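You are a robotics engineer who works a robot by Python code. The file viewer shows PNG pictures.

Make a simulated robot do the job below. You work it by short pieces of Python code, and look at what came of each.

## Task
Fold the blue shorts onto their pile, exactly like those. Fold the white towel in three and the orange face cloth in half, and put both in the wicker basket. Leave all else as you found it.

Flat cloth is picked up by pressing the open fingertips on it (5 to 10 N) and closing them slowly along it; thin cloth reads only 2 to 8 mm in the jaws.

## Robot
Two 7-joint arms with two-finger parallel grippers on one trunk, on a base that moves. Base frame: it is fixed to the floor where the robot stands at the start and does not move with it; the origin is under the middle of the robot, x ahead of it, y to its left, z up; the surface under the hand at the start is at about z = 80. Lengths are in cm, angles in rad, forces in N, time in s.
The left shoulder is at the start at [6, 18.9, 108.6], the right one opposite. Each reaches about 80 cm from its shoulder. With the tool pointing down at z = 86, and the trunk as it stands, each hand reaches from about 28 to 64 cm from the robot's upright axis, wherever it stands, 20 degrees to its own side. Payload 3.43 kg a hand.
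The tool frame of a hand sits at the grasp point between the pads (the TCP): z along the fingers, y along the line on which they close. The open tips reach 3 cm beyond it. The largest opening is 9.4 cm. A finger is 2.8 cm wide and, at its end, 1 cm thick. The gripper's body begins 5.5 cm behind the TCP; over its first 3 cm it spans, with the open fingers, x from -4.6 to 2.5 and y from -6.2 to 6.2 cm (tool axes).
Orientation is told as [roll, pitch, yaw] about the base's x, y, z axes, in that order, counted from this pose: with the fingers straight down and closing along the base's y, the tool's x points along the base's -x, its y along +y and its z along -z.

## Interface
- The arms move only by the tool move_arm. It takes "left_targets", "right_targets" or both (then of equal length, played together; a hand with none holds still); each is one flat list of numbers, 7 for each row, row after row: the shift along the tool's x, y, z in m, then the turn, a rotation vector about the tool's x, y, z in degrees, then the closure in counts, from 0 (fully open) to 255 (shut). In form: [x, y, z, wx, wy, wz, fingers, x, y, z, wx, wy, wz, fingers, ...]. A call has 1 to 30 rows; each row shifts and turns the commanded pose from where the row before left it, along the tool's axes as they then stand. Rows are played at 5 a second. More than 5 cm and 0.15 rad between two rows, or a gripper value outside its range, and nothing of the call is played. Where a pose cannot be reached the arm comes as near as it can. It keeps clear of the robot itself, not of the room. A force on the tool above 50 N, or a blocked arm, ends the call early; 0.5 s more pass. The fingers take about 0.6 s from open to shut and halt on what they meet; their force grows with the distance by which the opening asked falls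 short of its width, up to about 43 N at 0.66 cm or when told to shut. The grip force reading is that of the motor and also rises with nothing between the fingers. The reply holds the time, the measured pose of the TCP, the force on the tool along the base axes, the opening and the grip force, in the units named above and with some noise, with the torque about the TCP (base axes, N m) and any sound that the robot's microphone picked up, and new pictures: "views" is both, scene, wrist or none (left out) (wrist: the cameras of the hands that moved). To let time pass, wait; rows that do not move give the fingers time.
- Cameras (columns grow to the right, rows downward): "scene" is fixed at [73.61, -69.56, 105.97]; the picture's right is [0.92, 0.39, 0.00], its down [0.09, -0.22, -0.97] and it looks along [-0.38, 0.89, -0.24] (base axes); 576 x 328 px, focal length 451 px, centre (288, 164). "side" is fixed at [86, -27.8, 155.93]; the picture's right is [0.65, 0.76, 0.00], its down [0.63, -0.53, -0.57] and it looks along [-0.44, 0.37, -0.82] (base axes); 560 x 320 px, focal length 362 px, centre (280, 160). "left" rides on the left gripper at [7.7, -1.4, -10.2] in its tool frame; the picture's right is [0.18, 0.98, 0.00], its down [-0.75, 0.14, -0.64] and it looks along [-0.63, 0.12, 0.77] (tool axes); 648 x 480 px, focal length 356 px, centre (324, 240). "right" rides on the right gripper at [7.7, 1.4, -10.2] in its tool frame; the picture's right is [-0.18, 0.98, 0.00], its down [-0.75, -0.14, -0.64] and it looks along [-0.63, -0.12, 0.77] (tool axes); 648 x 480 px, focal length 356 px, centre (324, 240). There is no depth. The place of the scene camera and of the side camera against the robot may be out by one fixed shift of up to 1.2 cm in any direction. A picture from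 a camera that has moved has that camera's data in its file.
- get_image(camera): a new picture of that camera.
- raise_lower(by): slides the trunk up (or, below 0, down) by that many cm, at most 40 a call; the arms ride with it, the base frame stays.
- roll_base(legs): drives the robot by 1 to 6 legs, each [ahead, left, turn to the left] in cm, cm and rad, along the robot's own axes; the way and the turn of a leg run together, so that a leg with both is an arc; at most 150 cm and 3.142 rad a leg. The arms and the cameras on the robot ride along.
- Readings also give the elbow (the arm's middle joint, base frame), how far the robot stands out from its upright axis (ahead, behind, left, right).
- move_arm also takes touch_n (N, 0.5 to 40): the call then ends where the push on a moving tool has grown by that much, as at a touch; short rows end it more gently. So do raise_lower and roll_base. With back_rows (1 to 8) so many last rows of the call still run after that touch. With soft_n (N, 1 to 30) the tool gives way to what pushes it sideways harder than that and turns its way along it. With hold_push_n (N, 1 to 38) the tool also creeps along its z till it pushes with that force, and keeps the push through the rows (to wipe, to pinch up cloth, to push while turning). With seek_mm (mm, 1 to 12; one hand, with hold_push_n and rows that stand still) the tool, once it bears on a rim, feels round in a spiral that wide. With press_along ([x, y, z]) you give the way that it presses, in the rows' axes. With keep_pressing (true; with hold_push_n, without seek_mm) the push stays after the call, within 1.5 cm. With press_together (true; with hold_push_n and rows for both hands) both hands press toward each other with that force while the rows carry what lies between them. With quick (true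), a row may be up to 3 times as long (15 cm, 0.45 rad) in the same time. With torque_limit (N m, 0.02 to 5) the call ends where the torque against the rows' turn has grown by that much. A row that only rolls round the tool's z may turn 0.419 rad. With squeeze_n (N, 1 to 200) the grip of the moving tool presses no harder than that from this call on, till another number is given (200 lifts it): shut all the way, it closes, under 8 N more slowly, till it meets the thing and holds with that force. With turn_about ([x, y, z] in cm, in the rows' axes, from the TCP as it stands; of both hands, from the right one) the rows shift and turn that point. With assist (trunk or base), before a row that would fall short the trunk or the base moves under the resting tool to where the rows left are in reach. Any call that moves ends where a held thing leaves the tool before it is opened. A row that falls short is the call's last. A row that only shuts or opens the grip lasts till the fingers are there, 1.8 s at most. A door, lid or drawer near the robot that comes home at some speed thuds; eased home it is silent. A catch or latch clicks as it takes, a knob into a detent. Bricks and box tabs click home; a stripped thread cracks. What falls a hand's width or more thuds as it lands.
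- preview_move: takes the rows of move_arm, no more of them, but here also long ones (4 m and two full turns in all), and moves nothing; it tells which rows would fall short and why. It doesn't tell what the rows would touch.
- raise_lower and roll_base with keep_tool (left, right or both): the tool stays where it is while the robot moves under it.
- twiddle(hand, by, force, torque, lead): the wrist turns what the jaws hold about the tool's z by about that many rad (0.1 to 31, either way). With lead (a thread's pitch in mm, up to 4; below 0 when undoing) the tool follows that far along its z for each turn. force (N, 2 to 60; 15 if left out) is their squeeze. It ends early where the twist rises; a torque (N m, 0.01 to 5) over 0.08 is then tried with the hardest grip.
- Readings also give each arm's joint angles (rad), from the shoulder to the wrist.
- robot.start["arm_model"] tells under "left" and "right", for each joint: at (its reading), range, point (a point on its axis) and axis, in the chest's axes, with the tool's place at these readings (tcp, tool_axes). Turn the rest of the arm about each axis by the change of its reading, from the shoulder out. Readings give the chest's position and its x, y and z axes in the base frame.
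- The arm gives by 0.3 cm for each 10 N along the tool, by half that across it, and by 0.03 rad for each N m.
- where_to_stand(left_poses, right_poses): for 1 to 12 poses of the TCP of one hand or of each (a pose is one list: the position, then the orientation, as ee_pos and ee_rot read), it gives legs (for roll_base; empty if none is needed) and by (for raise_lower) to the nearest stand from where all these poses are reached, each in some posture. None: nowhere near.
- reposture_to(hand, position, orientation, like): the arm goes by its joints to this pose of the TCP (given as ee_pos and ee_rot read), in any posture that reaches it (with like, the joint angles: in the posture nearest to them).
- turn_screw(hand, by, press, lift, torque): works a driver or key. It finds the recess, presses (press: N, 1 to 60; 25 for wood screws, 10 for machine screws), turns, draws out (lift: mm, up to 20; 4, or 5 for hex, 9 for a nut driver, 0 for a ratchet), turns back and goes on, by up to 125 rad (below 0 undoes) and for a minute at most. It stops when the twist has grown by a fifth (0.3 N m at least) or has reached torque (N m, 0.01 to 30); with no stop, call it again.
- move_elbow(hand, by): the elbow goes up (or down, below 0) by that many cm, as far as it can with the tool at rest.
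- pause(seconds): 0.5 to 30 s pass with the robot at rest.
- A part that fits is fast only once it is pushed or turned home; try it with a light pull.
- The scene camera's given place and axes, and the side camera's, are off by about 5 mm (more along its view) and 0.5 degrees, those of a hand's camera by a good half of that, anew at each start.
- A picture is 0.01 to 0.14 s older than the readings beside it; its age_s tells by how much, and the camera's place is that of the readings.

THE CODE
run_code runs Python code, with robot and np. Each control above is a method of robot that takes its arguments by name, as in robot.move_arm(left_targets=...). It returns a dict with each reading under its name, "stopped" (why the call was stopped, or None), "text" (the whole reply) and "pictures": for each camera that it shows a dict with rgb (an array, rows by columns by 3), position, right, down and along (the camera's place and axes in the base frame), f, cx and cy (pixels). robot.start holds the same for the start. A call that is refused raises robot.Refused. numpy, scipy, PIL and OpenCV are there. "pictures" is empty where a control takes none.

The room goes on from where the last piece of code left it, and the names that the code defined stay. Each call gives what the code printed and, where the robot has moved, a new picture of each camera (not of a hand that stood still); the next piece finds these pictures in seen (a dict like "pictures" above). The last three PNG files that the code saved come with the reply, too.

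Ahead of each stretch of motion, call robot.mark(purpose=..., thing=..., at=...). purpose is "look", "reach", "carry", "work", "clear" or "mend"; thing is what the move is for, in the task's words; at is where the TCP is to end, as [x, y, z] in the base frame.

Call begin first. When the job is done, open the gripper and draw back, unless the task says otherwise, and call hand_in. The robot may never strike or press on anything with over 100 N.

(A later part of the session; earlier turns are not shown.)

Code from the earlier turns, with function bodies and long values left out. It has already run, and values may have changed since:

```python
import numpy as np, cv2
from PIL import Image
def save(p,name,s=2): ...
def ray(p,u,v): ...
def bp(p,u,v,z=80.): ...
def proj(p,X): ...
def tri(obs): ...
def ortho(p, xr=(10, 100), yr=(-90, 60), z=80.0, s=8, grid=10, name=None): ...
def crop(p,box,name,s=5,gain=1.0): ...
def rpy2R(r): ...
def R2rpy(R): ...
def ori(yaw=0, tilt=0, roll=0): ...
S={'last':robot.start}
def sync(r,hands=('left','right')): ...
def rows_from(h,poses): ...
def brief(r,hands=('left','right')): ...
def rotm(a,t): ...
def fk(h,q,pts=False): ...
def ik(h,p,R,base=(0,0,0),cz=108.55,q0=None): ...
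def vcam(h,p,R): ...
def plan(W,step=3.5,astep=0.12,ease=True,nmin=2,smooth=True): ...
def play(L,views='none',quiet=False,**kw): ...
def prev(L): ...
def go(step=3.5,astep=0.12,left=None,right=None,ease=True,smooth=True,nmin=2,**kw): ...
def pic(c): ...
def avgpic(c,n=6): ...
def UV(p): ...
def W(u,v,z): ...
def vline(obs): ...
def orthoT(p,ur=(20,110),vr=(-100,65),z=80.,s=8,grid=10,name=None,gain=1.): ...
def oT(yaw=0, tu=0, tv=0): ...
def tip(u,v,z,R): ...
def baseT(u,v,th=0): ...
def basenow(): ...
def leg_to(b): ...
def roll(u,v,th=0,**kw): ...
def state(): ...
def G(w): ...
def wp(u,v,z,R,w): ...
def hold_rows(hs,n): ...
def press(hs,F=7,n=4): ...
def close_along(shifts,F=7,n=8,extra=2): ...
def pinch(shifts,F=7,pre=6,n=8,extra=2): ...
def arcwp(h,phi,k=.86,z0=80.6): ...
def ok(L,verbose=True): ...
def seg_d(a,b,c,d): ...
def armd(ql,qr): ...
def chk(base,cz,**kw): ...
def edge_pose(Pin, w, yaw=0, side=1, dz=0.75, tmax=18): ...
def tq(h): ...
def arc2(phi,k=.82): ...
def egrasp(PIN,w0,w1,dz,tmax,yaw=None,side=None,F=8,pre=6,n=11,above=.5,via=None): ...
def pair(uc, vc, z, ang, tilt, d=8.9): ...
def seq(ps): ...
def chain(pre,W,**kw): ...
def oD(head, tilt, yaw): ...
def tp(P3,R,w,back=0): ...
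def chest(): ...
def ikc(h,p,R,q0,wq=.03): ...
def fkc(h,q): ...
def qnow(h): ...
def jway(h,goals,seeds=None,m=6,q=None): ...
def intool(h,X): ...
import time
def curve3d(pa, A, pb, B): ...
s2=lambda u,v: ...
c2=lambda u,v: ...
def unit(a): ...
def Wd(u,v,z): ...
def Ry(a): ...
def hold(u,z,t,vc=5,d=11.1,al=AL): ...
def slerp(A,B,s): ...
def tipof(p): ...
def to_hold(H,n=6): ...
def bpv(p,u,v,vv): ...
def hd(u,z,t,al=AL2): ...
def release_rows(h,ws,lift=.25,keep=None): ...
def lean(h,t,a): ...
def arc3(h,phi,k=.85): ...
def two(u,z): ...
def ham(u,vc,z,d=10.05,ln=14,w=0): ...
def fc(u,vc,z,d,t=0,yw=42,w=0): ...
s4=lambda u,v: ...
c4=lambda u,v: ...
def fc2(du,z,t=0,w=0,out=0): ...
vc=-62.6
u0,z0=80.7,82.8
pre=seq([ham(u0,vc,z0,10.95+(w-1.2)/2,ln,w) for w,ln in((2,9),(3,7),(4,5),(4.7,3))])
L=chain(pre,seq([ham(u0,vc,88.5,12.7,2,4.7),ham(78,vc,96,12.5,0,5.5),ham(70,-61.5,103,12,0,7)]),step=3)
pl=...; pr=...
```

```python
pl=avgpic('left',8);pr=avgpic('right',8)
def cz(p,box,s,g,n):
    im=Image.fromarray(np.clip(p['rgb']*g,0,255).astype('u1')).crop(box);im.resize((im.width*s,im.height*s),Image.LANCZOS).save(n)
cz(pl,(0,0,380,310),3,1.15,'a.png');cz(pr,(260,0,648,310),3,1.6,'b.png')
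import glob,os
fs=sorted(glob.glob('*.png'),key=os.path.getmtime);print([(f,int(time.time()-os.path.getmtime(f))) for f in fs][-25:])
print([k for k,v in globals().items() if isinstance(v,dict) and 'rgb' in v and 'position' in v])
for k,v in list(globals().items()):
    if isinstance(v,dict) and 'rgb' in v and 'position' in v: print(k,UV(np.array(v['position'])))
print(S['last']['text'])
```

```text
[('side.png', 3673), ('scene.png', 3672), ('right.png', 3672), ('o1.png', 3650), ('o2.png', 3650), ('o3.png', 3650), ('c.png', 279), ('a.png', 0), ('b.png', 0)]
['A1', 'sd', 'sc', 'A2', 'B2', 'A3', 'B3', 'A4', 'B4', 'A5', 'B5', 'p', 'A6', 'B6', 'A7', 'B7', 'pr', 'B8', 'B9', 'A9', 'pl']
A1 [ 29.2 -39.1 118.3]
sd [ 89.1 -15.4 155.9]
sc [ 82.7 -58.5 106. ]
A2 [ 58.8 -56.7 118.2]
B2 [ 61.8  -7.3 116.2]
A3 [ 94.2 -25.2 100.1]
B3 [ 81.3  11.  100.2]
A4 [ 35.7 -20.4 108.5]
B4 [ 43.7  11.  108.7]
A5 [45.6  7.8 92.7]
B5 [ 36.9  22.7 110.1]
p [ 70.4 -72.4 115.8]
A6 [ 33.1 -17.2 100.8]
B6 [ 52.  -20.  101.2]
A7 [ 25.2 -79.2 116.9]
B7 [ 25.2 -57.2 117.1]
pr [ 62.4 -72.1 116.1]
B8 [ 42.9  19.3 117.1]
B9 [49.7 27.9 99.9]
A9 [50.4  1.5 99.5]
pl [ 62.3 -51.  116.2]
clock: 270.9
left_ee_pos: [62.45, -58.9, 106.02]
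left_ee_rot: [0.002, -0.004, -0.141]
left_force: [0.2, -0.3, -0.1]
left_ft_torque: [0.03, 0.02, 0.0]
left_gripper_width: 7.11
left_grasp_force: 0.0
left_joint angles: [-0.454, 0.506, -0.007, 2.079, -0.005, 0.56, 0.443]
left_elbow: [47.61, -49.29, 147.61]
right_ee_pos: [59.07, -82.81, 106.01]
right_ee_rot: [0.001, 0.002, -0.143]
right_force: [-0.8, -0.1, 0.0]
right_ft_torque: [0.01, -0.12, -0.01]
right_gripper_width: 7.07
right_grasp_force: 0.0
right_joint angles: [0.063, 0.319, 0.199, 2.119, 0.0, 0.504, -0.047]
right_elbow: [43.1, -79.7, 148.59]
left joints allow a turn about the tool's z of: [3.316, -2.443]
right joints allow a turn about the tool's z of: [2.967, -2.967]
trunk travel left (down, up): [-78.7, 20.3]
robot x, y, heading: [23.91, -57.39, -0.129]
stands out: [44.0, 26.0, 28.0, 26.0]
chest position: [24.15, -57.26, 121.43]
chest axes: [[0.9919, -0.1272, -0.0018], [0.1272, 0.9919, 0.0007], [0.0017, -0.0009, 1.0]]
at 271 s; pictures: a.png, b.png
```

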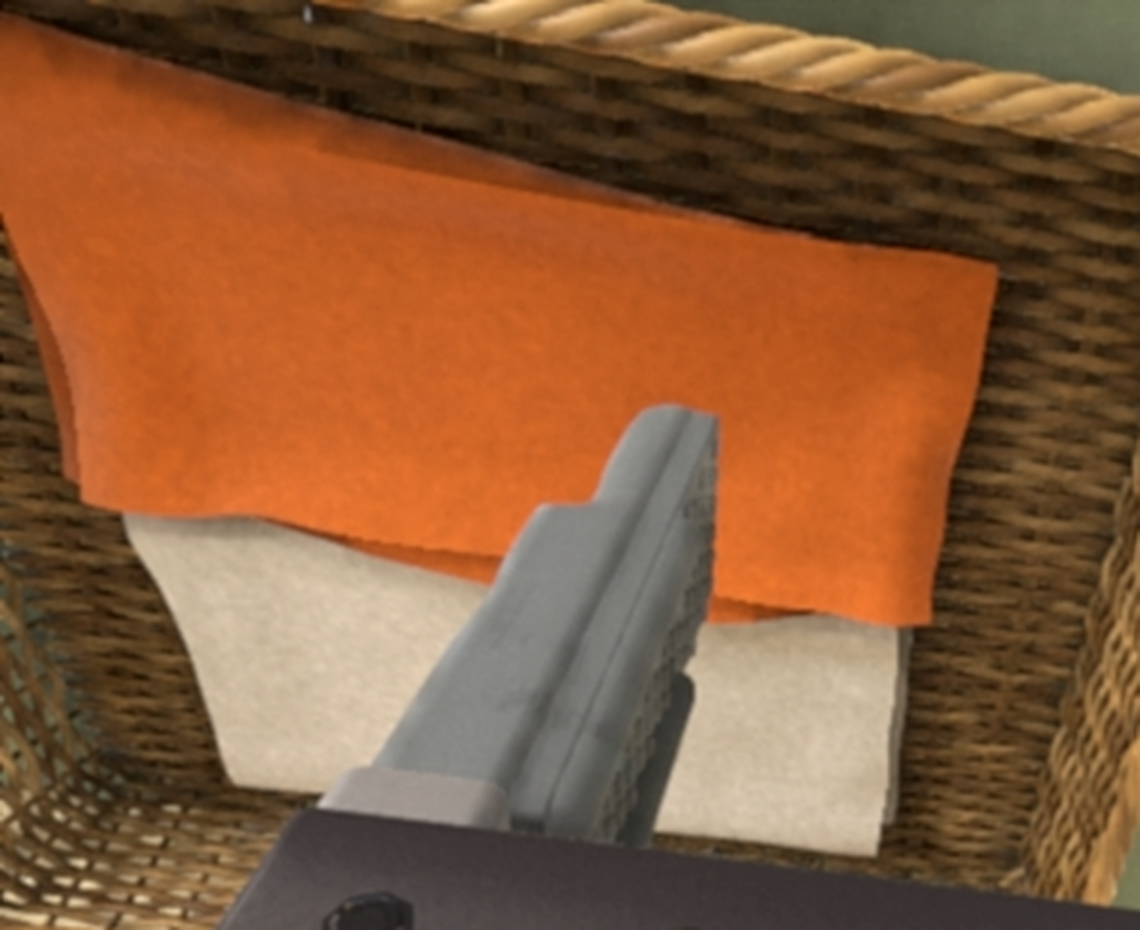

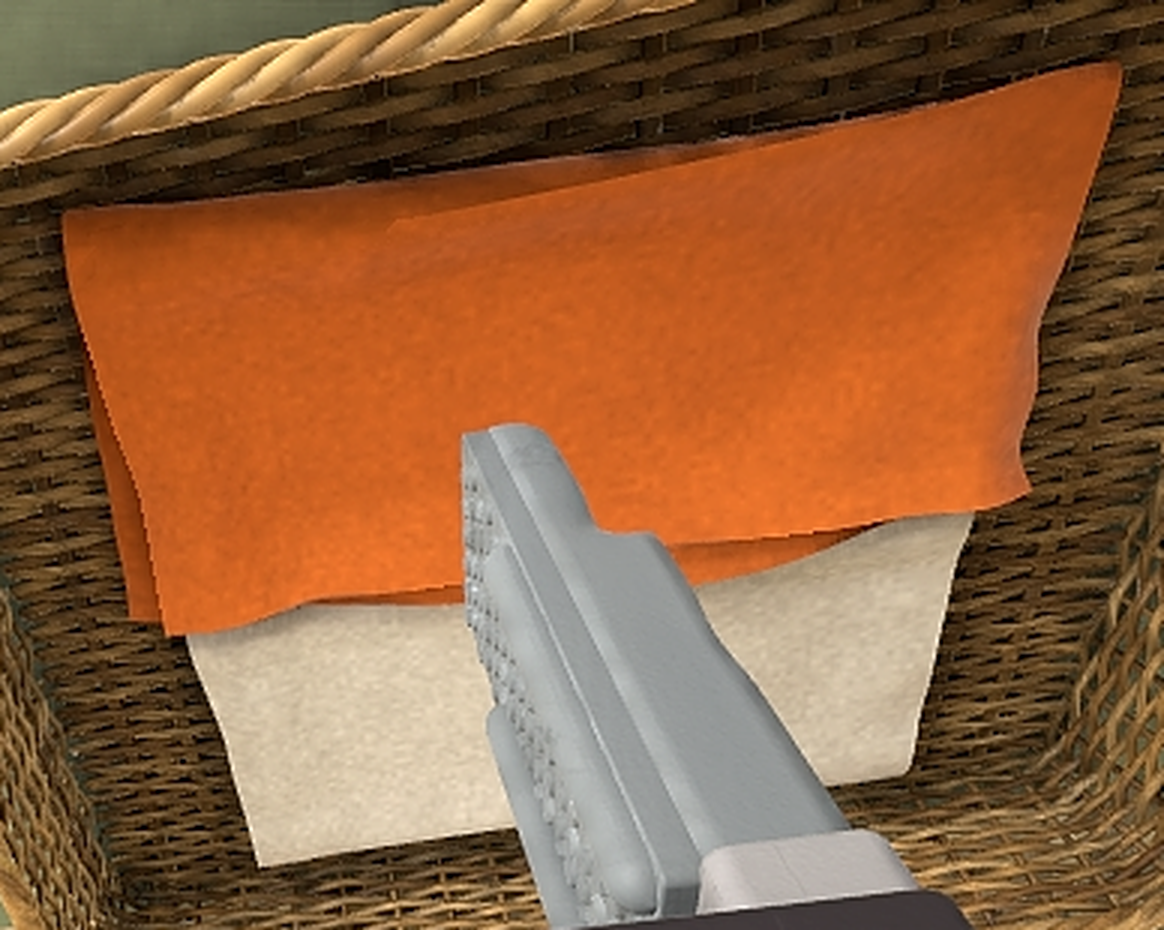

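```python
robot.mark(purpose='clear',thing='wicker basket',at=[float(x) for x in W(41,-61.5,106)])
r=robot.roll_base(legs=[[-29,0,0]]);S['last']=r;sync(r);print(r['stopped']);state()
pl=avgpic('left',4);pr=avgpic('right',4)
orthoT(pr,(28,75),(-100,-45),z=86,s=14,grid=5,name='a.png',gain=1.5)
```

```text
None
left tcp [ 41.7 -49.9 105.9] tip [ 41.7 -49.8 102.9] w 7.11 F [0.4, -0.1, -0.2] gf 0.0
right tcp [ 41.7 -74.  105.9] tip [ 41.7 -74.  102.9] w 7.07 F [-0.1, -0.3, -0.1] gf 0.0
chest [-4.04, -53.66, 121.42]
at 273 s; pictures: scene, right, left, side, a.png
```

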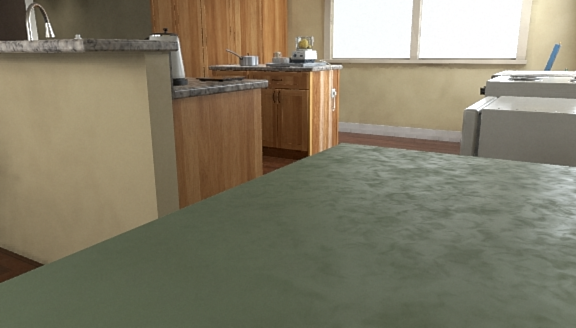

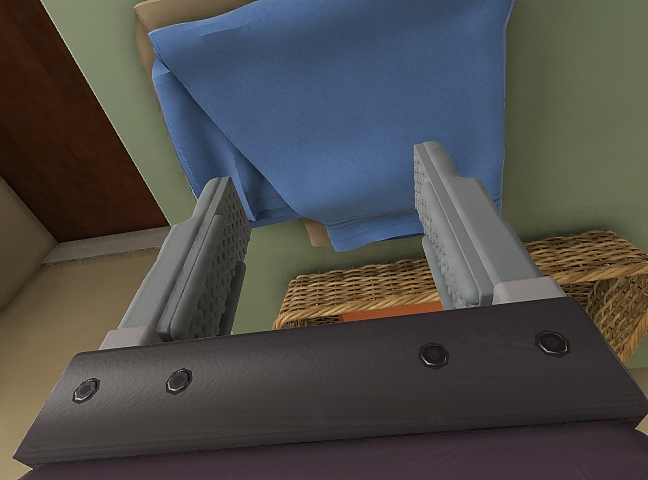

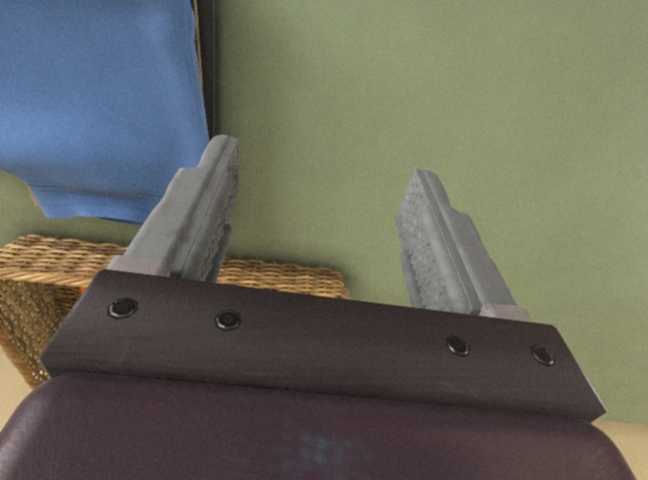

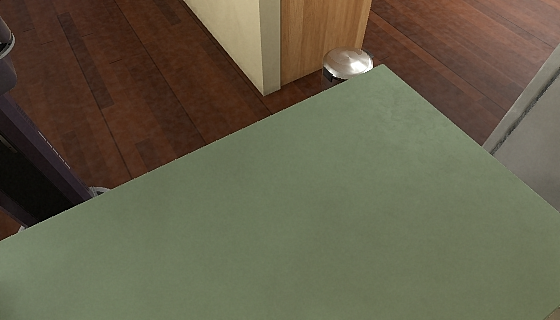

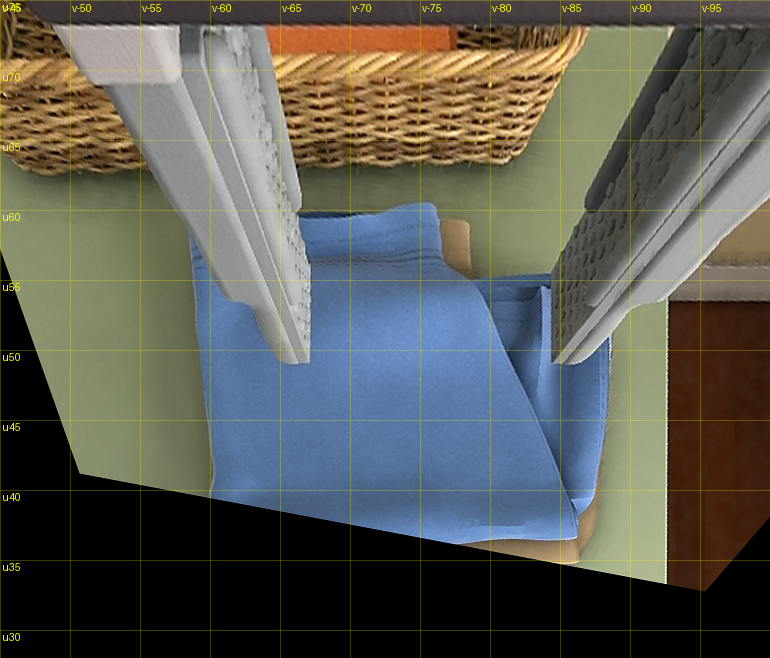

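Request:
hand_in()

```text
Handed in.
```

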